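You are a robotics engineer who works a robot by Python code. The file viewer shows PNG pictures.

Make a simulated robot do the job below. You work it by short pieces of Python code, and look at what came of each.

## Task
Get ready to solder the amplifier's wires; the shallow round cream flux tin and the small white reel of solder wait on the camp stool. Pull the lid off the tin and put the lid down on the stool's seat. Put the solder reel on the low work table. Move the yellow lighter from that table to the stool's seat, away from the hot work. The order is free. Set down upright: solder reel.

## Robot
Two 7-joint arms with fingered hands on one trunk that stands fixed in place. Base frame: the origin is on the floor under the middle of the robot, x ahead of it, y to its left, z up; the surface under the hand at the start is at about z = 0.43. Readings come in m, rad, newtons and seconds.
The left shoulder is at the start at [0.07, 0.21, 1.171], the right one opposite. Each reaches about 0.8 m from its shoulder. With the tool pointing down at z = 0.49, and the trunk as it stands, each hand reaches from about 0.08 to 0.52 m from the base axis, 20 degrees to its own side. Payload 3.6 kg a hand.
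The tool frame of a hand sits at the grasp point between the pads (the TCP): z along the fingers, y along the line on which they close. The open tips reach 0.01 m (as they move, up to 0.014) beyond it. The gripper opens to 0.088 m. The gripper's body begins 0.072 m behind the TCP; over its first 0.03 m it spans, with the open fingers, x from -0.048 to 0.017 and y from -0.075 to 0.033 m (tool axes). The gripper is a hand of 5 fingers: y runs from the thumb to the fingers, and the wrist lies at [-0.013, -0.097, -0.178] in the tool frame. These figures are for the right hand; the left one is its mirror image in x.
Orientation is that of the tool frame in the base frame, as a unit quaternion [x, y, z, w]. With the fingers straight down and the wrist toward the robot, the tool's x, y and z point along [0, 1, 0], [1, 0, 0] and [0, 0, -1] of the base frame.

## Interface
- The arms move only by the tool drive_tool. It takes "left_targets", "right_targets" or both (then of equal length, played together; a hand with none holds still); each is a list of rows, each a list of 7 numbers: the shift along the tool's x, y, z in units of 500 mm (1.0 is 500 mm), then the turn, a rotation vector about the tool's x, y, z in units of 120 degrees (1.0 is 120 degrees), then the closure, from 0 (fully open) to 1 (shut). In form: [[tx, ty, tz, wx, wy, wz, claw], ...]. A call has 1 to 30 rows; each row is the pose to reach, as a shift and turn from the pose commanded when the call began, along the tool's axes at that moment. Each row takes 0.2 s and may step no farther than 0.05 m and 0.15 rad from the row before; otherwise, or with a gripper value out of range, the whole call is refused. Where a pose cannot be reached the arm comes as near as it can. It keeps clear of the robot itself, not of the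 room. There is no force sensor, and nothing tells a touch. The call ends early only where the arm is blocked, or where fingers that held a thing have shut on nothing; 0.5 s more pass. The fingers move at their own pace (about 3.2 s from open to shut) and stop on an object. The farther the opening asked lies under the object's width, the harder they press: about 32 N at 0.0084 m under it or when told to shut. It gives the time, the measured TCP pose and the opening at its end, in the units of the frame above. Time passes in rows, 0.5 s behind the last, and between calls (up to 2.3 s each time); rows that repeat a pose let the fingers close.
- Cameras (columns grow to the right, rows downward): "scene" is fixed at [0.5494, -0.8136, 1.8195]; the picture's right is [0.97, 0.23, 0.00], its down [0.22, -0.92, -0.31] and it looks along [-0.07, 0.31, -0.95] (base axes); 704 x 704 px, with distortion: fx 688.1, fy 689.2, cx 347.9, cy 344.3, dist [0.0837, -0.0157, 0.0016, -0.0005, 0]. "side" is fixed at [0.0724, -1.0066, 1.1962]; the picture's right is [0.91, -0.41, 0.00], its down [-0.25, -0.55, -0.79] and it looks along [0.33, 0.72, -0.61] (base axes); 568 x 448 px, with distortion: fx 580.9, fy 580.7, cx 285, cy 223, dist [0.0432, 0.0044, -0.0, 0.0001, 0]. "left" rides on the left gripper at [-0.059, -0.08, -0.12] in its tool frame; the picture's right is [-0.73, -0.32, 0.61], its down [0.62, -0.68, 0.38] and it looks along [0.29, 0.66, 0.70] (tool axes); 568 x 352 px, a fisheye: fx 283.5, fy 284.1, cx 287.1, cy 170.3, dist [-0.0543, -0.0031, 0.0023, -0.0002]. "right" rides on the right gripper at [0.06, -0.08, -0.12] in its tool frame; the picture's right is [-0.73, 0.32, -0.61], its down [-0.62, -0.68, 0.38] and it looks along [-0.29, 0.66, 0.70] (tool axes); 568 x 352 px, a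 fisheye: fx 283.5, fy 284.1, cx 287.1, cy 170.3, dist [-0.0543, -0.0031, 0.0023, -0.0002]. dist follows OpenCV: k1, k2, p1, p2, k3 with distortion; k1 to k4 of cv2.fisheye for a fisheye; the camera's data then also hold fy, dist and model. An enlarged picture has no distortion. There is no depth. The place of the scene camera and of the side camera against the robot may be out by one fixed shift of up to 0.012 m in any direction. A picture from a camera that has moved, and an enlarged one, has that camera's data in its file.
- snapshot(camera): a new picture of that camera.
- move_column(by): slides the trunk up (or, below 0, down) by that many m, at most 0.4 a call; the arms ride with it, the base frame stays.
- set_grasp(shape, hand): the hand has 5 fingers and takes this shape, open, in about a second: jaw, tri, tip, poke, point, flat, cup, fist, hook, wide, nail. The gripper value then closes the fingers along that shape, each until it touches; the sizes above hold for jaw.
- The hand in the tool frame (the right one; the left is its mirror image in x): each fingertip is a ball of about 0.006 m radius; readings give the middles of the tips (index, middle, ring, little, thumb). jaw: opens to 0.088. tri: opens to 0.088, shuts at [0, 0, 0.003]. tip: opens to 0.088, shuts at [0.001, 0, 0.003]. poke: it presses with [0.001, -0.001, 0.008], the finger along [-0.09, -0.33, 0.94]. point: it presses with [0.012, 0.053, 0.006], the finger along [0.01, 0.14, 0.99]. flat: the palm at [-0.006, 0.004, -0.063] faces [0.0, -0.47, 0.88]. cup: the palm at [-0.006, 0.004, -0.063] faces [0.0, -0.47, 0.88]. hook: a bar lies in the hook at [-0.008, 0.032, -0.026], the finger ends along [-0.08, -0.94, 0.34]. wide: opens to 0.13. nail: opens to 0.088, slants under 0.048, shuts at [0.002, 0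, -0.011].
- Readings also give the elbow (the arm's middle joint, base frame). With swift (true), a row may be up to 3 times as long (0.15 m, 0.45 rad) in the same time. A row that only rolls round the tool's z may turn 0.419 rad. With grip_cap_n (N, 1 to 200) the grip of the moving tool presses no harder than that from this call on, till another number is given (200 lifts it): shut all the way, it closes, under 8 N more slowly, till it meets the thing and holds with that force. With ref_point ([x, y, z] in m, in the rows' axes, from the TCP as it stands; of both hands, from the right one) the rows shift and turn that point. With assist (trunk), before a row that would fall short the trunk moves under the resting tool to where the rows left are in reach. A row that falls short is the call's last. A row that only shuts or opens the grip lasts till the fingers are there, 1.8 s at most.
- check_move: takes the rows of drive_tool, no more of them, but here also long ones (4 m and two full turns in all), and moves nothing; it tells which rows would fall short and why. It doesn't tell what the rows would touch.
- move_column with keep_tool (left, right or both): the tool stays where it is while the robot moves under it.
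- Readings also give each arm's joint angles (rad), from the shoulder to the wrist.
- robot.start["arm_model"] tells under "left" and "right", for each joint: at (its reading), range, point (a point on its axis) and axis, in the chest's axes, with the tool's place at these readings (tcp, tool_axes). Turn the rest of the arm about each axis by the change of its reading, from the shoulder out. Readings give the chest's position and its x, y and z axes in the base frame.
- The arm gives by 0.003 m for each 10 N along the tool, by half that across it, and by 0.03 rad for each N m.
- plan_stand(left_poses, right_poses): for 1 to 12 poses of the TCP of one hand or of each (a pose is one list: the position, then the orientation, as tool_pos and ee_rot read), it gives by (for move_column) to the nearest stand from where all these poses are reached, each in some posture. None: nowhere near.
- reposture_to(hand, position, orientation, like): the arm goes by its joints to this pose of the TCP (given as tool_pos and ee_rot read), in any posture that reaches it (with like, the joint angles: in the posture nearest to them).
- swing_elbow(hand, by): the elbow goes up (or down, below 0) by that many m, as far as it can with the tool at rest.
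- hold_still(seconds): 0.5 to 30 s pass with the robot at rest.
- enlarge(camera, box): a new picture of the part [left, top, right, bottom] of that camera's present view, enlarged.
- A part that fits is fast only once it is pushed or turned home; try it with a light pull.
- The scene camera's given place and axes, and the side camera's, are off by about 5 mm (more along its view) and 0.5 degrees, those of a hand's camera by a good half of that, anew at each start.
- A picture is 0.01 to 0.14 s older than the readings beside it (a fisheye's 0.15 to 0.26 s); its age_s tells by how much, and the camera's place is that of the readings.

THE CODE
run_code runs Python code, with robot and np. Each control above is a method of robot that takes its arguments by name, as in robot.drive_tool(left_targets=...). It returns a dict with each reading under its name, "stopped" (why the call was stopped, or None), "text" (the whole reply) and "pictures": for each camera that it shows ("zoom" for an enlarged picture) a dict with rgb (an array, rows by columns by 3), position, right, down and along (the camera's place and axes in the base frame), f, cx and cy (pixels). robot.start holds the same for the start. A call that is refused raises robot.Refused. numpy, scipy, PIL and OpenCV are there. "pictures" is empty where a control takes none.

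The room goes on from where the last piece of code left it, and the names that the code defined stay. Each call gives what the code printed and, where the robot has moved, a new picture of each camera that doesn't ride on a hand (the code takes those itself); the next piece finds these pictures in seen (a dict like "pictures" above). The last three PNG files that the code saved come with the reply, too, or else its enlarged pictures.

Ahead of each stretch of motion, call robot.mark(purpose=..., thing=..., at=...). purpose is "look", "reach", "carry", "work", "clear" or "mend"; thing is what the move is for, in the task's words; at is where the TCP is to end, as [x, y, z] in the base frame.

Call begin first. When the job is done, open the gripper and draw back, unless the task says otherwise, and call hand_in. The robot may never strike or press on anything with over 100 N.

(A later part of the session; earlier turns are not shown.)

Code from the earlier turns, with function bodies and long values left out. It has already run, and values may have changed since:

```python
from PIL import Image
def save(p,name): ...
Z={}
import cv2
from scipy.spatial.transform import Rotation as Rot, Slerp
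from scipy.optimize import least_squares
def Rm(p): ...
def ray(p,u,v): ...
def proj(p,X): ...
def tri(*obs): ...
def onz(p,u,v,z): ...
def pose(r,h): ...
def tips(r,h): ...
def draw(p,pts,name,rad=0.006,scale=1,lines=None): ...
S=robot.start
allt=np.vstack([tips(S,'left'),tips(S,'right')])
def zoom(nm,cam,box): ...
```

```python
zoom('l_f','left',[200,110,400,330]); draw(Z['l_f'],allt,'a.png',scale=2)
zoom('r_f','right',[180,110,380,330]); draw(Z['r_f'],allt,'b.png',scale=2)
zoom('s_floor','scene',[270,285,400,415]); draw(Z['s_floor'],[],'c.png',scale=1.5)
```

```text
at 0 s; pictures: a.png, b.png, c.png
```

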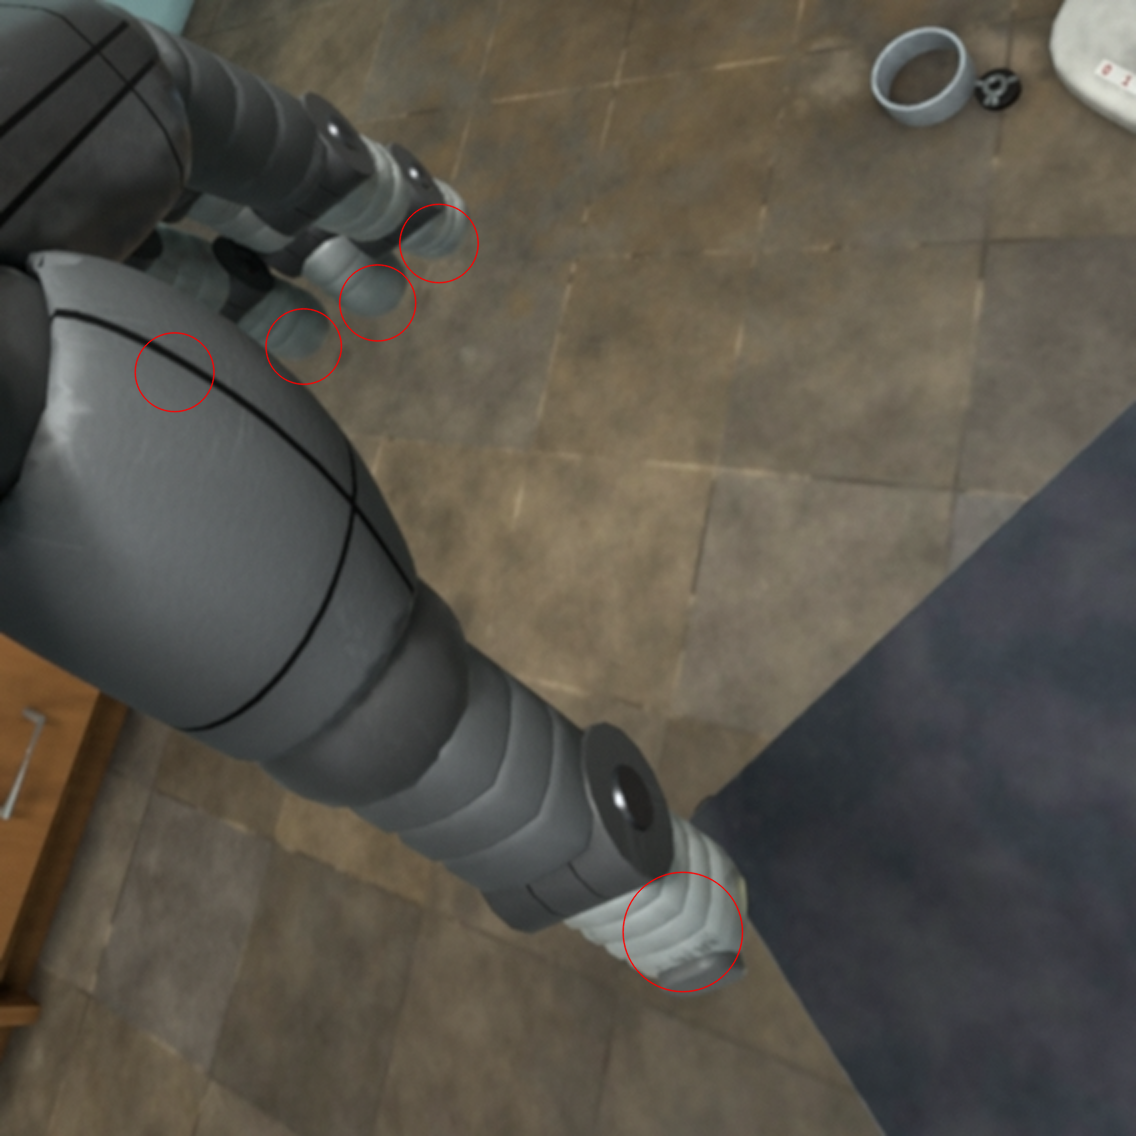

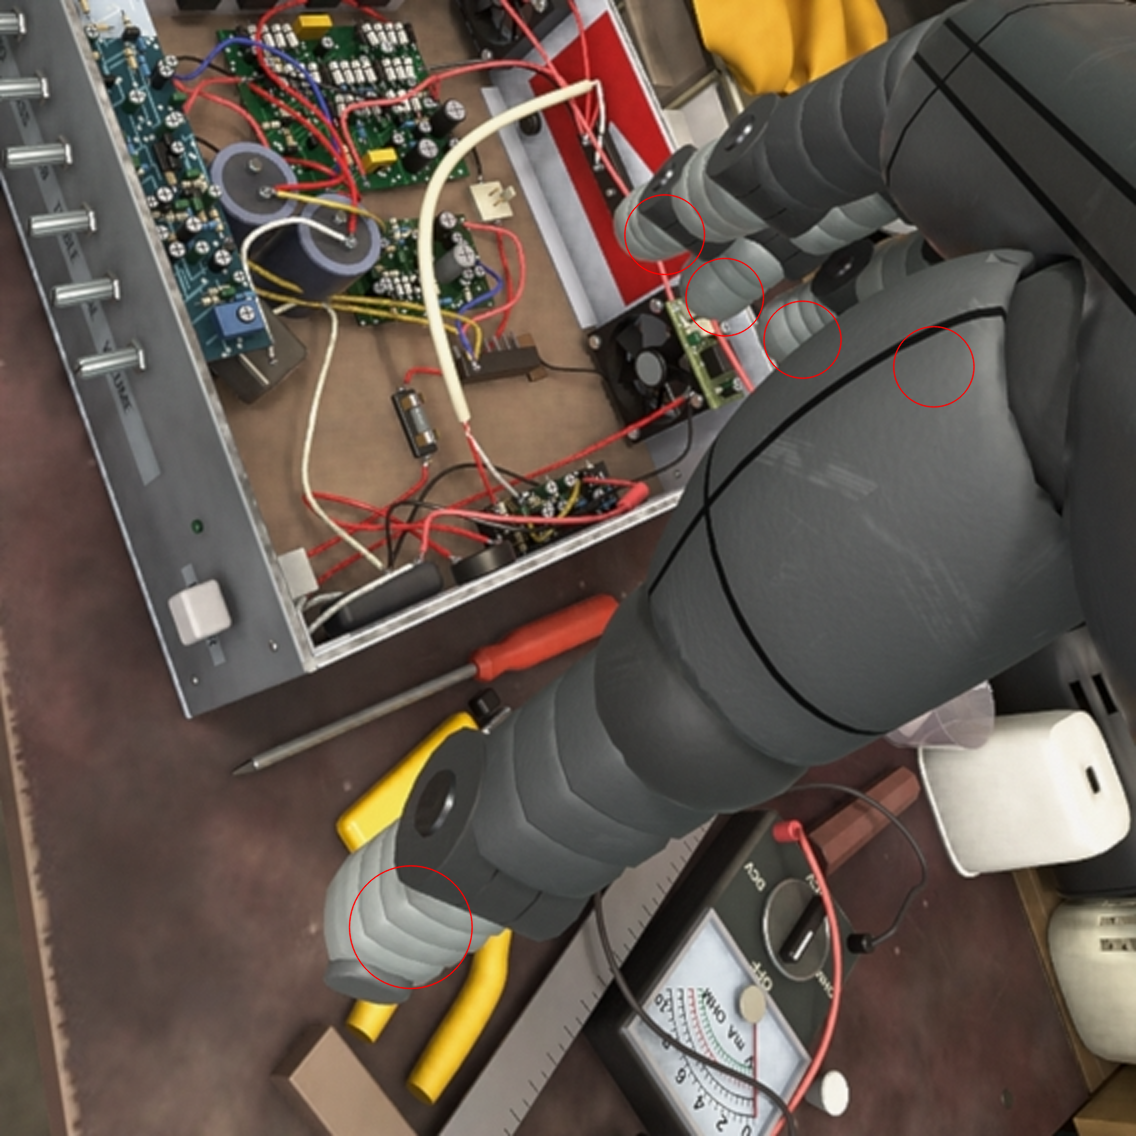

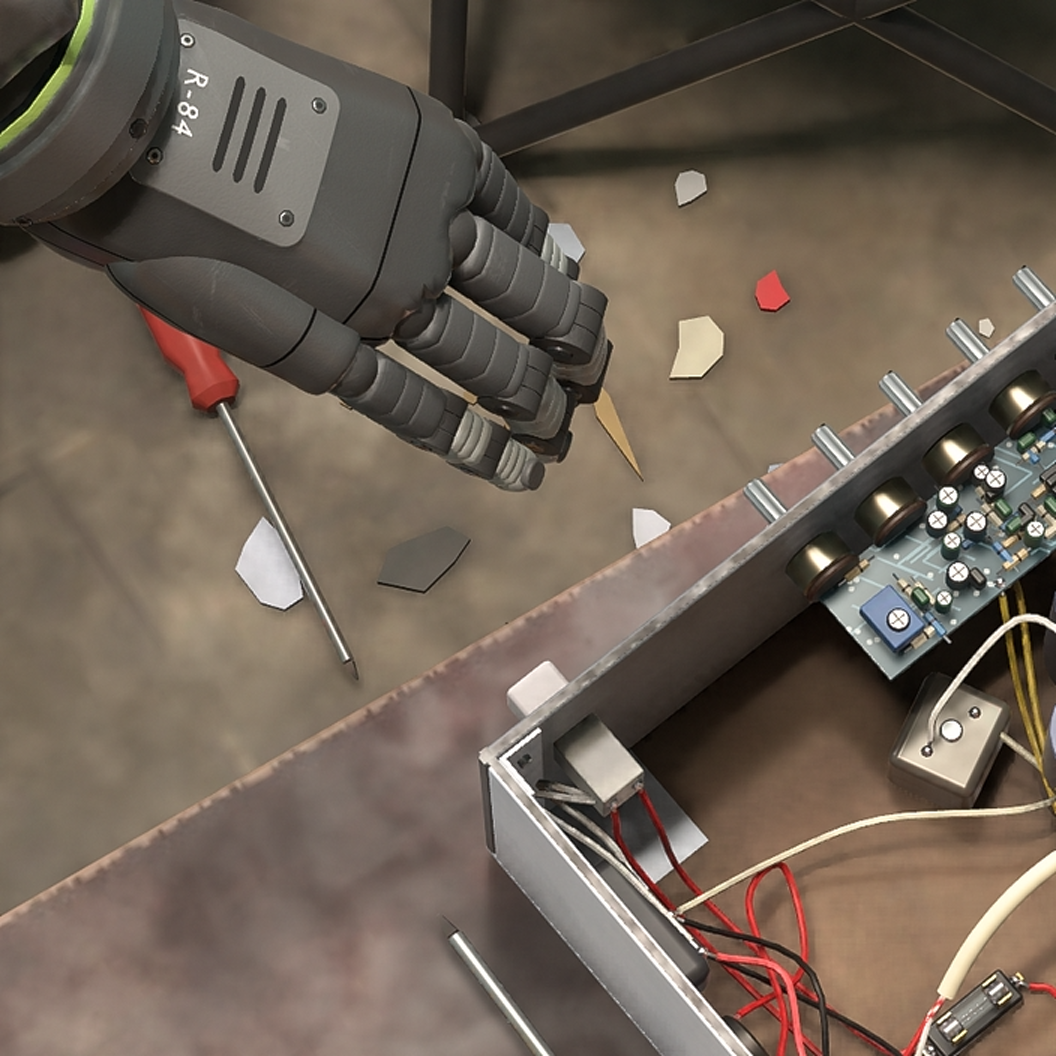

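```python
for k,p in Z.items():
    if 'cam' not in p: p['cam']={'s':'scene','d':'side','l':'left','r':'right'}[k[0]]
OBS=[] # (point name, pic, u, v, sigma px)
KN={}
def ob(n,k,u,v,s=1,sig=1.5): OBS.append((n,k,(u+.5)/s-.5,(v+.5)/s-.5,sig))
tl,tr=tips(S,'left'),tips(S,'right')
for i,n in enumerate('imrlt'): KN['L'+n]=tl[i]; KN['R'+n]=tr[i]
for n,u,v in [('Rt',358,806),('Rl',943,697),('Rr',911,729),('Rm',871,706),('Ri',826,659)]: ob(n,'d_rh',u,v,2,3)
ob('Rl','s_rh',850,930,1.5,4); ob('Lt','s_lh',398,718,1.5,3); ob('Li','s_lh',887,840,1.5,3)
ob('Lt','d_lh',277,789,2,3); ob('Li','d_lh',861,702,2,3); ob('Lm','d_lh',828,679,2,4)
ob('Lt','l_f',686,922,2,5); ob('Li','l_f',431,224,2,4); ob('Lm','l_f',369,282,2,4); ob('Lr','l_f',295,324,2,4)
ob('Rt','r_f',385,928,2,5); ob('Ri','r_f',650,227,2,4); ob('Rm','r_f',715,284,2,4); ob('Rr','r_f',795,328,2,4)
for n,a,b,c,d in [('pinkrim',(256,151),(137,160.5),(303,205),(140,942)),('pink',(390.5,338.5),(296,197),(310,120.5),(323,960)),('olive',(371,164),(208,135),(271,169),(205,918)),('olive3',(419,274),(283.5,164.5),(285,130),(295,937))]:
    ob(n,'s_tin',*a); ob(n,'d_tin',*b); ob(n,'l_tin',*c,2,.7); ob(n,'r_tin',*d,2,.7)
ob('olive2','s_tin',194,383); ob('olive2','d_tin',203,270); ob('olive2','r_tin',273,1019,2,.7)
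ob('reel','s_reel',331,304); ob('reel','d_reel',268,198); ob('reel','l_tin',302,357,2,.7)
ob('wire','s_reel',485,135); ob('wire','d_reel',319,32)
ob('piv','s_light',265,466); ob('piv','d_light',309,272)
ob('stip','s_light',272,66,1,3); ob('stip','d_light',99,88); ob('stip','r_f',233,772,2,1)
ob('lblack','s_light',442,373); ob('lblack','d_light',347,160); ob('lblack','r_f',488,705,2,2)
ob('lmetal','s_light',411,399); ob('lmetal','d_light',348,184)
ob('tw1','s_light',537,631); ob('tw1','d_light',530,256)
ob('knob','s_table',290,397,1,1); ob('knob','r_f',753,1003,2,1)
ob('wcap','s_table',262,486,1,1); ob('wcap','r_f',835,1093,2,1)
ob('trim','s_floor',898,620,1.5,1); ob('trim','r_f',246,316,2,1)
ob('fltip','s_floor',356,679,1.5,1.5); ob('fltip','l_tin',730,115,2,1); ob('fltip','right0',179,539,2,1)
ob('sq1','s_table',236,183,1,1); ob('sq1','r_f',288,1076,2,1); ob('sq1','d_light',23,246)
ob('sq2','s_table',254,196,1,1); ob('sq2','r_f',332,1026,2,1); ob('sq2','d_light',71,243)
CAL=np.zeros(27)
def corr(p,c=None):
    c=CAL if c is None else c
    i=['scene','side','left','right'].index(p['cam']); t=c[3+6*i:6+6*i]; w=c[6+6*i:9+6*i]
    R=Rm(p); U,_,V=np.linalg.svd(R); R=U@V
    q=dict(p); q['position']=p['position']+R.T@t+(c[:3] if i<2 else 0)
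    R2=Rot.from_rotvec(w).as_matrix()@R
    q['right'],q['down'],q['along']=R2; return q
def bundle(verbose=True):
    global CAL,PT
    names=sorted({o[0] for o in OBS}-set(KN))
    X0=[tri(*[(corr(Z[o[1]]),o[2],o[3]) for o in OBS if o[0]==n])[0] for n in names]
    sig=np.array([.006]*3+([.003,.003,.005]+[.005]*3)*2+([.002,.002,.003]+[.003]*3)*2)
    def f(x):
        c=x[:27];P=dict(KN);P.update(zip(names,x[27:].reshape(-1,3)))
        cs={k:corr(Z[k],c) for k in {o[1] for o in OBS}}
        return np.concatenate([c/sig]+[(proj(cs[k],P[n])[0]-[u,v])/s for n,k,u,v,s in OBS])
    r=least_squares(f,np.concatenate([CAL,np.ravel(X0)]),loss='soft_l1',x_scale=0.001)
    CAL=r.x[:27];PT=dict(zip(names,r.x[27:].reshape(-1,3)))
    if verbose:
        print(CAL[:3],'\n',CAL[3:].reshape(4,6))
        for n in names: print(n,PT[n])
    res=r.fun[27:].reshape(-1,2); print('rms',res.std())
    for o,e in zip(OBS,res):
        if abs(e).max()>1.8: print('big',o[:2],e)
bundle()
```

```text
[ 0.0023 -0.0032  0.008 ] 
 [[ 0.0015  0.0007 -0.0001 -0.0052 -0.0009  0.003 ]
 [-0.0007 -0.0007 -0.0062 -0.0028 -0.0023 -0.0013]
 [ 0.0007  0.0024  0.002   0.0018  0.0001  0.0002]
 [ 0.0018  0.0006 -0.0011 -0.      0.0002 -0.0004]]
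fltip [ 0.337  -0.3092  0.0036]
knob [ 0.4441 -0.6881  0.4637]
lblack [ 0.49   -0.5566  0.4413]
lmetal [ 0.484  -0.5654  0.4418]
olive [ 0.4229 -0.0022  0.3679]
olive2 [ 0.3977 -0.0628  0.3677]
olive3 [ 0.4388 -0.0258  0.3678]
pink [ 0.4363 -0.0425  0.368 ]
pinkrim [ 0.3979 -0.0049  0.3678]
piv [ 0.4513 -0.5908  0.4404]
reel [0.3332 0.0513 0.3683]
sq1 [ 0.3624 -0.5426  0.4455]
sq2 [ 0.3783 -0.5489  0.4459]
stip [ 0.4259 -0.4864  0.4363]
trim [ 0.523  -0.3999  0.4965]
tw1 [ 0.5293 -0.6149  0.4354]
wcap [ 0.439  -0.7517  0.4463]
wire [0.3545 0.0701 0.398 ]
rms 0.41802475696216673
at 0 s; pictures: none, as the robot has not moved
```

```python
C=lambda k: corr(Z[k])
def circ(c,r,n=90): 
    a=np.linspace(0,2*np.pi,n); return np.c_[c[0]+r*np.cos(a),c[1]+r*np.sin(a),np.full(n,c[2])]
def fitc(P):
    P=np.array(P)[:,:2]; r=least_squares(lambda x:np.linalg.norm(P-x[:2],axis=1)-x[2],[*P.mean(0),.03]); return r.x,abs(r.fun).max()
zt=0.368
print(fitc([onz(C('s_tin'),u,v,zt) for u,v in [(111,320),(571,325),(341,119),(341,531)]]))
print(fitc([onz(C('d_tin'),u,v,zt) for u,v in [(100,212),(424,202),(265,105),(258,310)]]))
cx,cy,rl=fitc([onz(C('d_tin'),u,v,zt) for u,v in [(100,212),(424,202),(265,105),(258,310)]])[0]
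def zcyl(p,u,v,c,r):
    o,d=ray(p,u,v); a=d[:2]@d[:2]; e=o[:2]-c; b=2*e@d[:2]; t=(-b-np.sqrt(b*b-4*a*(e@e-r*r)))/(2*a); return (o+t*d)[2]
print('skirt',zcyl(C('d_tin'),258,333,np.array([cx,cy]),rl),zcyl(C('s_tin'),341,549,np.array([cx,cy]),rl))
for rb in [.047,.048,.049]: print('bottom',rb,zcyl(C('d_tin'),258,374,np.array([cx,cy]),rb),zcyl(C('s_tin'),338,581,np.array([cx,cy]),rb))
print(fitc([onz(C('s_reel'),u,v,.3683) for u,v in [(207,305),(456,305),(331,198),(331,413)]]))
print('reel bottom',zcyl(C('d_reel'),278,344,PT['reel'][:2],.0205),zcyl(C('s_reel'),331,501,PT['reel'][:2],.0205))
SC=[tri((C('s_stool'),*a),(C('d_stool'),*b))[0] for a,b in [((96,45),(12,167)),((652,79),(331,50)),((637,582),(542,231)),((50,545),(193,385))]]
print(np.array(SC))
L=[circ([cx,cy,zt],rl),circ([cx,cy,.359],rl),circ([cx,cy,.3395],.048)]
draw(C('d_tin'),[],'a.png',scale=2,lines=L); draw(C('s_tin'),[],'b.png',lines=L)
draw(C('d_reel'),[],'c.png',scale=2,lines=[circ(PT['reel'],.0205),circ([*PT['reel'][:2],.3395],.0205),circ([*PT['reel'][:2],.355],.0175)])
for n,uv,z in [('l1',(246,207),.440),('l2',(200,262),.440),('l3',(371,400),.440),('l4',(420,341),.440),('metal end',(436,421),.440),('shaft a',(282,82),.436),('shaft b',(478,343),.436),('handle end',(645,562),.44),('pl a',(42,279),.438),('pl b',(172,333),.438),('pl c',(217,393),.438),('pl d',(297,443),.438)]:
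    print(n,onz(C('s_light'),*uv,z))
```

```text
(array([ 0.4252, -0.0414,  0.0496]), np.float64(5.990817060227971e-05))
(array([ 0.4255, -0.0414,  0.0497]), np.float64(5.109479684830415e-05))
skirt 0.3589141983908475 0.35977455208541187
bottom 0.047 0.34019177349381824 0.3389534068155502
bottom 0.048 0.3410739854196668 0.3409712101639557
bottom 0.049 0.341956077787691 0.3429888275690465
(array([0.3333, 0.0512, 0.0204]), np.float64(0.00012792888016960324))
reel bottom 0.3403295340491489 0.34055079549564216
[[ 0.2626  0.159   0.3392]
 [ 0.5556  0.2114  0.3365]
 [ 0.6052 -0.0819  0.3375]
 [ 0.3118 -0.1329  0.3398]]
l1 [ 0.4297 -0.5258  0.44  ]
l2 [ 0.4216 -0.5428  0.44  ]
l3 [ 0.4738 -0.5676  0.44  ]
l4 [ 0.4825 -0.5496  0.44  ]
metal end [ 0.4915 -0.569   0.44  ]
shaft a [ 0.4303 -0.4899  0.436 ]
shaft b [ 0.4972 -0.5458  0.436 ]
handle end [ 0.5523 -0.5918  0.44  ]
pl a [ 0.3824 -0.5565  0.438 ]
pl b [ 0.419  -0.5624  0.438 ]
pl c [ 0.4344 -0.5749  0.438 ]
pl d [ 0.4578 -0.5827  0.438 ]
at 0 s; pictures: a.png, b.png, c.png
```

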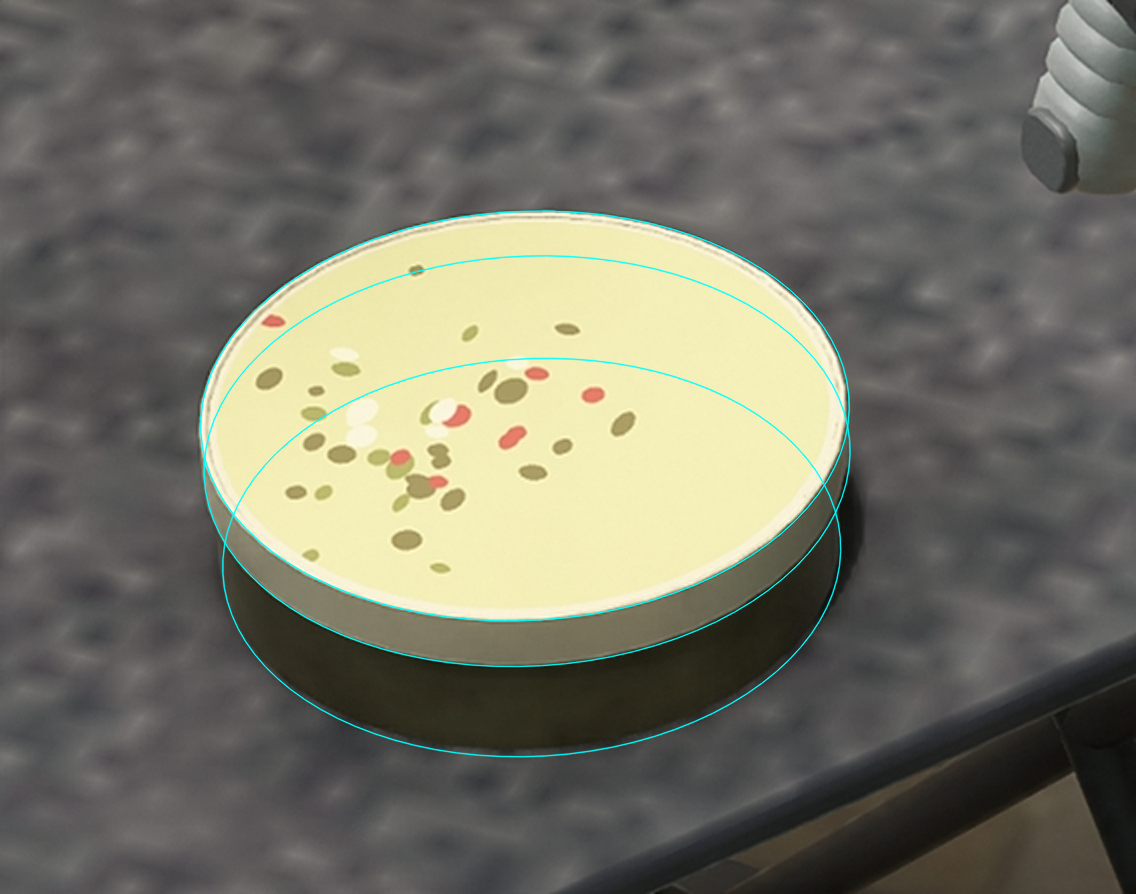

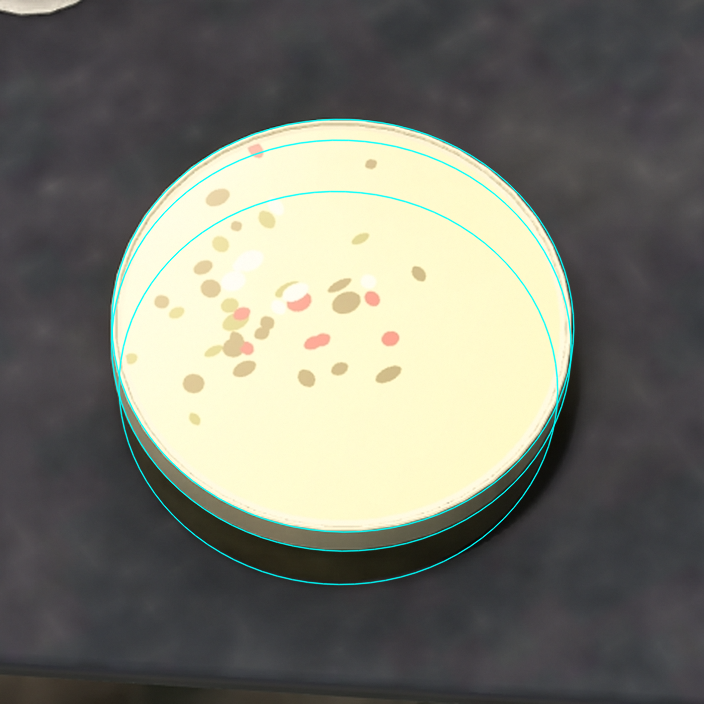

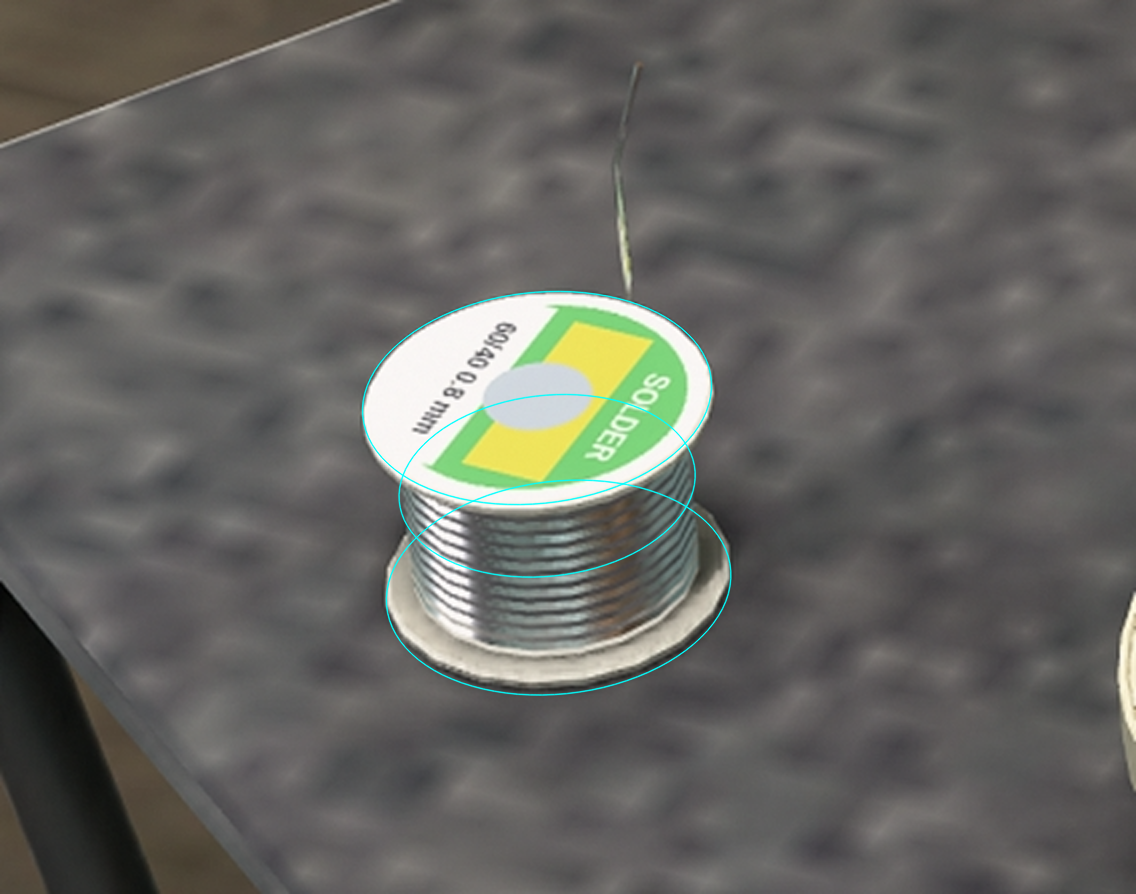

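```python
TIN=np.array([0.4253,-0.0414]); ZS=0.3405
def T(k,u,v,s=1): return (C(k),(u+.5)/s-.5,(v+.5)/s-.5)
Pl,Rl=pose(S,'left')
for n,a,b in [('thumb IP pin',(421,690),(315,691)),('thumb MCP',(470,606),(357,505)),('thumb base',(540,500),(425,280)),('idx PIP pin',(832,752),(807,540)),('idx DIP pin',(861,821),(848,649)),('idx MCP',(795,600),(720,315)),('mid PIP pin',(937,689),(861,464)),('mid DIP',(930,768),(870,600)),('cam',(138,462),(108,85))]:
    X,e=tri(T('s_lh',*a,1.5),T('d_lh',*b,2)); print(n,Rl.inv().apply(X-Pl),e)
print('amp corner top',tri(T('s_floor',483,755,1.5),T('r_f',308,668,2)))
print('amp corner bot',tri(T('s_floor',488,850,1.5),T('r_f',189,716,2),T('d_light',89,45)))
print('amp far corner bot',onz(*T('s_table',547,338),.4335),'top',onz(*T('s_table',553,325),.53))
print('table edge',onz(*T('s_table',10,238),.4335),onz(*T('s_table',400,12),.4335),onz(*T('s_table',230,640),.4335))
AM=S['arm_model']
def fk(h,q,chest):
    m=AM[h]; R=np.eye(3); t=np.zeros(3); pts=[]
    for i in range(7):
        p=np.array(m['point'][i]); a=np.array(m['axis'][i]); a=a/np.linalg.norm(a)
        pts.append(R@p+t+chest)
        Ri=Rot.from_rotvec(a*(q[i]-m['at'][i])).as_matrix()
        t=t+R@(p-Ri@p); R=R@Ri
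    return R@np.array(m['tcp'])+t+chest, Rot.from_matrix(R@np.array(m['tool_axes']).T), np.array(pts)
CH=np.array(S['chest position'])
def ik(h,P,R,dz,q0,w=0.003):
    m=AM[h]; lo,hi=np.array(m['range']).T; ch=CH+[0,0,dz]
    def f(q):
        p,r,_=fk(h,q,ch); return np.r_[p-P,0.2*(r*R.inv()).as_rotvec(),w*((q-(lo+hi)/2)/((hi-lo)/2))**4]
    r=least_squares(f,np.clip(q0,lo+.011,hi-.011),bounds=(lo+.01,hi-.01),max_nfev=60)
    return r.x,np.linalg.norm(r.fun[:6]),fk(h,r.x,ch)[2]
R0=Rot.from_matrix(np.array([[0,1,0],[1,0,0],[0,0,-1.]]).T)
def ori(yaw,tilt=0,pitch=0): return Rot.from_euler('z',yaw,degrees=True)*R0*Rot.from_euler('y',tilt,degrees=True)*Rot.from_euler('x',pitch,degrees=True)
qr=np.array(S['right_joint angles']); ql=np.array(S['left_joint angles'])
for yaw in [65,-115]:
  for dz in [-.1,-.2,-.3,-.4]:
    q,e,pts=ik('right',np.array([.452,-.5465,.443]),ori(yaw),dz,qr); print(yaw,dz,q.round(2),round(e,4),pts[3])
```

```text
thumb IP pin [-0.0059 -0.0454 -0.0159] [0.0003, 0.0003]
thumb MCP [-0.0075 -0.037  -0.0449] [0.0001, 0.0001]
thumb base [-0.009  -0.025  -0.0789] [0.0005, 0.0005]
idx PIP pin [-0.0123  0.0367 -0.03  ] [0.0004, 0.0004]
idx DIP pin [-0.0111  0.0443 -0.0103] [0.0002, 0.0002]
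idx MCP [-0.0088  0.0245 -0.0664] [0.0002, 0.0002]
mid PIP pin [ 0.0034  0.0534 -0.0345] [0.0, 0.0]
mid DIP [ 0.0034  0.0549 -0.0116] [0.0, 0.0]
cam [-0.0614 -0.0898 -0.131 ] [0.0005, 0.0005]
amp corner top (array([ 0.4336, -0.4648,  0.5219]), [0.0002, 0.0002])
amp corner bot (array([ 0.433 , -0.4656,  0.4351]), [0.0002, 0.0003, 0.0001])
amp far corner bot [ 0.6153 -0.5992  0.4335] top [ 0.6131 -0.6046  0.53  ]
table edge [ 0.2066 -0.621   0.4335] [ 0.45   -0.3782  0.4335] [ 0.4427 -0.858   0.4335]
65 -0.1 [ 0.64  0.7  -1.54  0.2  -0.33  0.87  0.81] 0.0854 [ 0.2213 -0.3874  0.8689]
65 -0.2 [ 0.77  0.79 -1.49  0.2  -0.48  1.12  0.92] 0.04 [ 0.2351 -0.4098  0.8035]
65 -0.3 [ 0.88  0.88 -1.12  0.22  2.2  -1.39 -2.08] 0.0057 [ 0.2451 -0.4304  0.7444]
65 -0.4 [-1.14  1.91  0.37  1.11  2.85 -0.98 -1.93] 0.0273 [ 0.1821 -0.497   0.793 ]
-115 -0.1 [ 0.61  0.38  0.1   0.2  -0.48 -0.88  1.99] 0.0459 [ 0.256  -0.3271  0.8547]
-115 -0.2 [ 0.72  0.2   1.02  0.53 -1.27 -1.09  1.62] 0.0001 [ 0.2758 -0.2977  0.759 ]
-115 -0.3 [ 1.33  0.96 -2.12  1.11  1.24 -1.26  2.4 ] 0.0001 [ 0.2576 -0.4472  0.8091]
-115 -0.4 [ 1.77  1.06 -2.41  1.36  1.32 -1.39  2.4 ] 0.0001 [ 0.2385 -0.4684  0.7831]
at 0 s; pictures: none, as the robot has not moved
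```

```python
print(ori(65,30).as_matrix().T)
def scan(h,P,yaws,tilts,dzs,q0,pitch=0):
  for yaw in yaws:
    for tilt in tilts:
      for dz in dzs:
        q,e,pts=ik(h,np.array(P),ori(yaw,tilt,pitch),dz,q0)
        if e<.002: print(h,yaw,tilt,dz,q.round(2),'elbow',pts[3].round(2),'wrist',pts[5].round(2))
scan('right',[.452,-.5465,.443],[65],[-20,-35,-50],[-.25,-.35,-.45],qr)
scan('right',[.452,-.5465,.443],[-115],[0,15],[-.2,-.25,-.35],qr)
print('tin hold')
scan('right',[.405,-.045,.352],[60,90,120],[-45,-65],[-.25,-.35,-.45],qr)
scan('right',[.425,-.06,.352],[0,-30,-60],[25,40],[-.25,-.35],qr)
print('lid')
scan('left',[.425,-.041,.364],[0,-30,-60,-90,-120],[0],[-.25,-.35,-.45],ql)
```

```text
[[-0.7849  0.366   0.5   ]
 [ 0.4226  0.9063  0.    ]
 [-0.4532  0.2113 -0.866 ]]
right 65 -20 -0.25 [ 0.65  1.05 -1.28  0.63 -0.44  0.91  0.74] elbow [ 0.18 -0.46  0.79] wrist [ 0.37 -0.61  0.61]
right 65 -20 -0.35 [ 0.46  1.33 -0.89  1.09 -0.75  0.88  1.09] elbow [ 0.13 -0.5   0.74] wrist [ 0.37 -0.61  0.61]
right 65 -20 -0.45 [-0.76  1.66  0.3   1.3   2.58 -0.87 -1.97] elbow [ 0.12 -0.52  0.73] wrist [ 0.37 -0.61  0.61]
right 65 -35 -0.25 [ 0.33  1.13 -0.95  0.88 -0.31  0.68  0.42] elbow [ 0.14 -0.48  0.78] wrist [ 0.33 -0.6   0.6 ]
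right 65 -35 -0.35 [ 0.02  1.39 -0.56  1.28 -0.49  0.59  0.73] elbow [ 0.1  -0.51  0.75] wrist [ 0.33 -0.6   0.6 ]
right 65 -35 -0.45 [-0.39  1.17  0.44  1.49  1.86 -0.96 -1.81] elbow [ 0.05 -0.5   0.61] wrist [ 0.33 -0.6   0.6 ]
right 65 -50 -0.25 [ 0.11  1.09 -0.73  0.95  0.    0.61 -0.08] elbow [ 0.11 -0.47  0.77] wrist [ 0.29 -0.58  0.57]
right 65 -50 -0.35 [-0.12  1.44 -0.6   1.36  0.27  0.46 -0.11] elbow [ 0.09 -0.51  0.76] wrist [ 0.29 -0.58  0.57]
right 65 -50 -0.45 [-0.44  0.96  0.57  1.6  -1.37  0.85  1.13] elbow [ 0.02 -0.47  0.56] wrist [ 0.29 -0.58  0.57]
right -115 0 -0.2 [ 0.72  0.2   1.02  0.53 -1.27 -1.09  1.62] elbow [ 0.28 -0.3   0.76] wrist [ 0.48 -0.45  0.62]
right -115 0 -0.25 [ 0.9   0.01  1.49  0.89 -1.65 -0.98  1.34] elbow [ 0.31 -0.24  0.73] wrist [ 0.48 -0.45  0.62]
right -115 0 -0.35 [ 1.54  1.02 -2.26  1.26  1.28 -1.33  2.41] elbow [ 0.25 -0.46  0.8 ] wrist [ 0.48 -0.45  0.62]
right -115 15 -0.2 [ 0.55  0.03  1.02  0.91 -1.13 -0.91  1.6 ] elbow [ 0.24 -0.25  0.72] wrist [ 0.44 -0.43  0.61]
right -115 15 -0.25 [ 0.59 -0.06  1.08  1.16 -1.11 -0.98  1.39] elbow [ 0.25 -0.22  0.67] wrist [ 0.44 -0.43  0.61]
right -115 15 -0.35 [ 1.41  1.17 -2.06  1.48  0.93 -1.32  2.71] elbow [ 0.21 -0.48  0.79] wrist [ 0.44 -0.43  0.61]
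tin hold
right 60 -45 -0.25 [ 0.09  0.32 -1.08  1.41 -0.84 -0.65  0.41] elbow [ 0.11 -0.28  0.62] wrist [ 0.26 -0.07  0.49]
right 60 -45 -0.35 [-0.08  0.33 -0.84  1.85 -0.53 -0.79 -0.15] elbow [ 0.06 -0.29  0.52] wrist [ 0.26 -0.07  0.49]
right 60 -45 -0.45 [-0.21  0.16 -0.64  2.17 -0.35 -1.   -0.62] elbow [ 0.03 -0.24  0.42] wrist [ 0.26 -0.07  0.49]
right 60 -65 -0.25 [ 0.03  0.2  -1.08  1.17 -1.49 -0.78  0.72] elbow [ 0.09 -0.25  0.62] wrist [ 0.22 -0.05  0.44]
right 60 -65 -0.35 [-0.12  0.29 -0.92  1.69 -1.18 -0.75  0.17] elbow [ 0.05 -0.28  0.52] wrist [ 0.22 -0.05  0.44]
right 60 -65 -0.45 [-0.22  0.25 -0.8   2.06 -0.89 -0.82 -0.32] elbow [ 0.03 -0.27  0.42] wrist [ 0.22 -0.05  0.44]
right 90 -45 -0.25 [ 0.14  0.47 -1.05  1.42 -0.02 -0.15 -0.58] elbow [ 0.12 -0.33  0.64] wrist [ 0.29 -0.14  0.49]
right 90 -45 -0.35 [ 0.13  0.62 -0.99  1.86  0.14 -0.46 -0.66] elbow [ 0.12 -0.37  0.56] wrist [ 0.29 -0.14  0.49]
right 90 -45 -0.45 [ 0.32  0.76 -1.08  2.18  0.18 -0.72 -0.48] elbow [ 0.16 -0.4   0.5 ] wrist [ 0.29 -0.14  0.49]
right 90 -65 -0.25 [ 0.3   0.47 -1.47  1.25 -1.71 -0.54  1.11] elbow [ 0.16 -0.32  0.65] wrist [ 0.25 -0.14  0.44]
right 90 -65 -0.35 [ 0.04  0.6  -1.04  1.75 -1.07 -0.29  0.22] elbow [ 0.1  -0.36  0.55] wrist [ 0.25 -0.14  0.44]
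right 90 -65 -0.45 [ 0.08  0.72 -1.01  2.13 -0.44 -0.5  -0.34] elbow [ 0.11 -0.39  0.48] wrist [ 0.25 -0.14  0.44]
right 120 -45 -0.25 [ 0.33  0.51 -1.13  1.25 -1.2   0.48  0.47] elbow [ 0.17 -0.34  0.66] wrist [ 0.35 -0.19  0.49]
right 120 -45 -0.35 [ 0.48  0.74 -1.26  1.7  -1.59  0.4   1.12] elbow [ 0.19 -0.4   0.61] wrist [ 0.35 -0.19  0.49]
right 120 -45 -0.45 [ 0.55  0.87 -1.17  2.02  1.28 -0.54 -1.58] elbow [ 0.19 -0.43  0.54] wrist [ 0.35 -0.19  0.49]
right 120 -65 -0.25 [ 0.23  0.46 -1.06  1.08 -0.5   0.58 -0.51] elbow [ 0.15 -0.32  0.65] wrist [ 0.32 -0.21  0.44]
right 120 -65 -0.35 [ 0.18  0.68 -0.99  1.61 -0.94  0.37  0.06] elbow [ 0.13 -0.39  0.57] wrist [ 0.32 -0.21  0.44]
right 120 -65 -0.45 [ 0.42  0.91 -1.2   1.98 -1.36  0.18  0.74] elbow [ 0.16 -0.44  0.53] wrist [ 0.32 -0.21  0.44]
right 0 25 -0.25 [ 0.15  0.43 -0.91  1.42  0.03 -0.48  1.19] elbow [ 0.13 -0.32  0.64] wrist [ 0.33 -0.15  0.51]
right 0 25 -0.35 [ 0.22  0.61 -0.96  1.83  0.12 -0.78  1.27] elbow [ 0.15 -0.37  0.57] wrist [ 0.33 -0.15  0.51]
right 0 40 -0.25 [ 0.17  0.47 -0.93  1.3   0.5  -0.15  0.93] elbow [ 0.13 -0.33  0.64] wrist [ 0.33 -0.18  0.48]
right 0 40 -0.35 [ 0.11  0.61 -0.82  1.75  0.38 -0.47  1.1 ] elbow [ 0.12 -0.37  0.56] wrist [ 0.33 -0.18  0.48]
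right -30 25 -0.25 [-0.03  0.2  -0.71  1.44 -0.53 -0.78  1.72] elbow [ 0.08 -0.25  0.62] wrist [ 0.3  -0.09  0.51]
right -30 25 -0.35 [-0.16  0.13 -0.52  1.85 -0.41 -1.01  1.32] elbow [ 0.05 -0.24  0.51] wrist [ 0.3  -0.09  0.51]
right -30 40 -0.25 [-0.14  0.16 -0.52  1.39 -0.66 -0.4   1.84] elbow [ 0.05 -0.25  0.62] wrist [ 0.28 -0.12  0.48]
right -30 40 -0.35 [-0.18  0.29 -0.58  1.83 -0.39 -0.73  1.64] elbow [ 0.04 -0.28  0.52] wrist [ 0.28 -0.12  0.48]
right -60 25 -0.25 [-0.06 -0.07 -0.57  1.3  -0.89 -1.07  2.1 ] elbow [ 0.08 -0.17  0.62] wrist [ 0.3  -0.02  0.51]
right -60 25 -0.35 [-0.19 -0.17 -0.46  1.72 -0.89 -1.2   1.73] elbow [ 0.04 -0.15  0.52] wrist [ 0.3  -0.02  0.51]
right -60 40 -0.25 [-0.12 -0.02 -0.58  1.28 -1.1  -0.86  2.46] elbow [ 0.06 -0.19  0.61] wrist [ 0.27 -0.04  0.48]
right -60 40 -0.35 [-0.24 -0.02 -0.55  1.74 -0.94 -1.02  2.07] elbow [ 0.02 -0.19  0.52] wrist [ 0.27 -0.04  0.48]
lid
left 0 0 -0.25 [ 0.23  0.03 -0.99  1.27 -0.38 -1.04  1.15] elbow [0.16 0.19 0.62] wrist [ 0.33 -0.03  0.54]
left 0 0 -0.35 [ 0.01 -0.14 -0.66  1.65 -0.5  -1.23  0.68] elbow [0.1  0.15 0.52] wrist [ 0.33 -0.03  0.54]
left 0 0 -0.45 [-0.07 -0.39 -0.53  1.91 -0.63 -1.4   0.33] elbow [0.08 0.08 0.44] wrist [ 0.33 -0.03  0.54]
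left -30 0 -0.25 [ 0.44  0.23 -1.27  1.33  0.03 -0.78  0.81] elbow [0.21 0.25 0.65] wrist [0.35 0.02 0.54]
left -30 0 -0.35 [ 0.38  0.27 -1.07  1.71  0.11 -1.1   0.61] elbow [0.19 0.27 0.54] wrist [0.35 0.02 0.54]
left -30 0 -0.45 [-0.05 -0.37 -0.39  1.96 -0.22 -1.4  -0.28] elbow [0.08 0.09 0.44] wrist [0.35 0.02 0.54]
left -60 0 -0.25 [ 0.49  0.26 -1.22  1.25  0.67 -0.61 -0.13] elbow [0.22 0.26 0.66] wrist [0.39 0.05 0.54]
left -60 0 -0.35 [ 0.65  0.41 -1.31  1.63  0.65 -0.83  0.15] elbow [0.25 0.3  0.59] wrist [0.39 0.05 0.54]
left -60 0 -0.45 [ 1.06  0.5  -1.58  1.89  0.79 -0.89  0.48] elbow [0.32 0.33 0.58] wrist [0.39 0.05 0.54]
left -90 0 -0.25 [ 0.65  0.2  -1.32  1.03  1.37 -0.72 -1.06] elbow [0.26 0.24 0.68] wrist [0.44 0.06 0.54]
left -90 0 -0.35 [ 0.84  0.38 -1.45  1.45  1.3  -0.79 -0.66] elbow [0.29 0.3  0.63] wrist [0.44 0.06 0.54]
left -90 0 -0.45 [ 1.1   0.47 -1.55  1.71  1.38 -0.83 -0.41] elbow [0.33 0.32 0.59] wrist [0.44 0.06 0.54]
left -120 0 -0.25 [ 0.8   0.   -1.49  0.62  1.78 -1.   -1.77] elbow [0.29 0.18 0.71] wrist [0.48 0.04 0.54]
left -120 0 -0.35 [ 1.01  0.24 -1.63  1.19  1.8  -0.97 -1.38] elbow [0.33 0.25 0.66] wrist [0.48 0.04 0.54]
left -120 0 -0.45 [ 1.24  0.34 -1.69  1.47  1.89 -0.99 -1.17] elbow [0.35 0.29 0.62] wrist [0.48 0.04 0.54]
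at 0 s; pictures: none, as the robot has not moved
```

```python
LIGHT=np.array([0.4535,-0.5472])
robot.mark(purpose='reach',thing='yellow lighter',at=[0.4535,-0.5472,0.442])
r=robot.set_grasp(shape='tip',hand='right'); print(r['text']); last=r
CMD={h:pose(S,h) for h in ['left','right']}; CL={'left':0.,'right':0.}
def path(h,wps,n=None,vs=0.04,ws=0.12,ease=True):
    """wps: list of (P,R,claw); smooth path through them from the commanded pose"""
    from scipy.interpolate import PchipInterpolator
    W=[(CMD[h][0],CMD[h][1],CL[h])]+[(np.array(p,float),R,c) for p,R,c in wps]
    seg=[max(np.linalg.norm(b[0]-a[0])/vs,(b[1]*a[1].inv()).magnitude()/ws,1e-3) for a,b in zip(W,W[1:])]
    t=np.r_[0,np.cumsum(seg)]
    if n is None: n=int(np.ceil(t[-1]*(1.15 if ease else 1)))+(1 if ease else 0)
    if ease and n>3:
        w=np.ones(n); w[0]=w[-1]=.4; w[1]=w[-2]=.8
    else: w=np.ones(n)
    s=np.clip(np.cumsum(w)/w.sum()*t[-1],0,t[-1])
    Ps=PchipInterpolator(t,np.array([w_[0] for w_ in W]))(s); Rs=Slerp(t,Rot.concatenate([w_[1] for w_ in W]))(s); cs=np.interp(s,t,[w_[2] for w_ in W])
    return [(Ps[i],Rs[i],float(cs[i])) for i in range(n)]
def rows(h,pp):
    P0,Q0=CMD[h]
    return [[*map(float,Q0.inv().apply(P-P0)/0.5),*map(float,(Q0.inv()*R).as_rotvec()/np.radians(120)),float(c)] for P,R,c in pp]
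def check(**k):
    r=robot.check_move(**{h+'_targets':rows(h,pp) for h,pp in k.items()}); print(r['text']); return r
def drive(cap=None,**k):
    global last
    a={h+'_targets':rows(h,pp) for h,pp in k.items()}
    if cap: a['grip_cap_n']=cap
    r=robot.drive_tool(**a); last=r
    print('t',r['clock'],'stopped',r['stopped'],'chest z',r['chest position'][2])
    for h,pp in k.items():
        CMD[h]=(np.array(pp[-1][0]),pp[-1][1]); CL[h]=pp[-1][2]
        P,R=pose(r,h); print(h,P,'err',P-CMD[h][0],'rot err',(R*CMD[h][1].inv()).as_rotvec(),'open',r[h+'_opening'],'q',r[h+'_joint angles'])
    if r['stopped']: print(r['text'])
    return r
allt=np.vstack([tips(r,'left'),tips(r,'right')])
zoom('d_rh2','side',[245,120,385,235]); draw(C('d_rh2'),allt,'a.png',scale=2)
zoom('s_rh2','scene',[245,245,355,355]); draw(C('s_rh2'),allt,'b.png',scale=1.5)
zoom('r_f2','right',[180,110,380,330]); draw(C('r_f2'),allt,'c.png',scale=2)
```

```text
clock: 0.9
left_tool_pos: [0.4636, 0.0111, 0.7714]
left_ee_rot: [0.707, 0.707, 0.0, -0.001]
left_opening: 0.0877
left_shape: jaw
left_fingertips: [[-0.0051, 0.049, 0.0017], [0.0095, 0.0497, 0.0032], [0.023, 0.0499, -0.0002], [0.0361, 0.048, -0.0158], [0.0009, -0.0505, 0.001]]
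left_joint angles: [0.122, -0.044, -0.583, 1.822, -0.316, -1.403, 0.559]
left_elbow: [0.1357, 0.1828, 0.8666]
right_tool_pos: [0.3957, -0.424, 0.7149]
right_ee_rot: [0.707, 0.707, 0.0, -0.002]
right_opening: 0.0879
right_shape: tip
right_fingertips: [[-0.0002, 0.0493, 0.0016], [-0.0085, -0.0035, -0.0356], [-0.0212, -0.0062, -0.0421], [-0.0305, -0.0066, -0.0464], [0.0, -0.0499, 0.0008]]
right_joint angles: [-0.38, 1.122, -0.183, 1.77, 0.646, -0.529, 0.529]
right_elbow: [0.0472, -0.4852, 1.0308]
trunk travel left (down, up): [-0.706, 0.234]
chest position: [0.0014, -0.0026, 1.1703]
chest axes: [[1.0, 0.0, -0.0014], [0.0, 1.0, 0.0016], [0.0014, -0.0016, 1.0]]
at 1 s; pictures: scene, side, a.png, b.png, c.png
```

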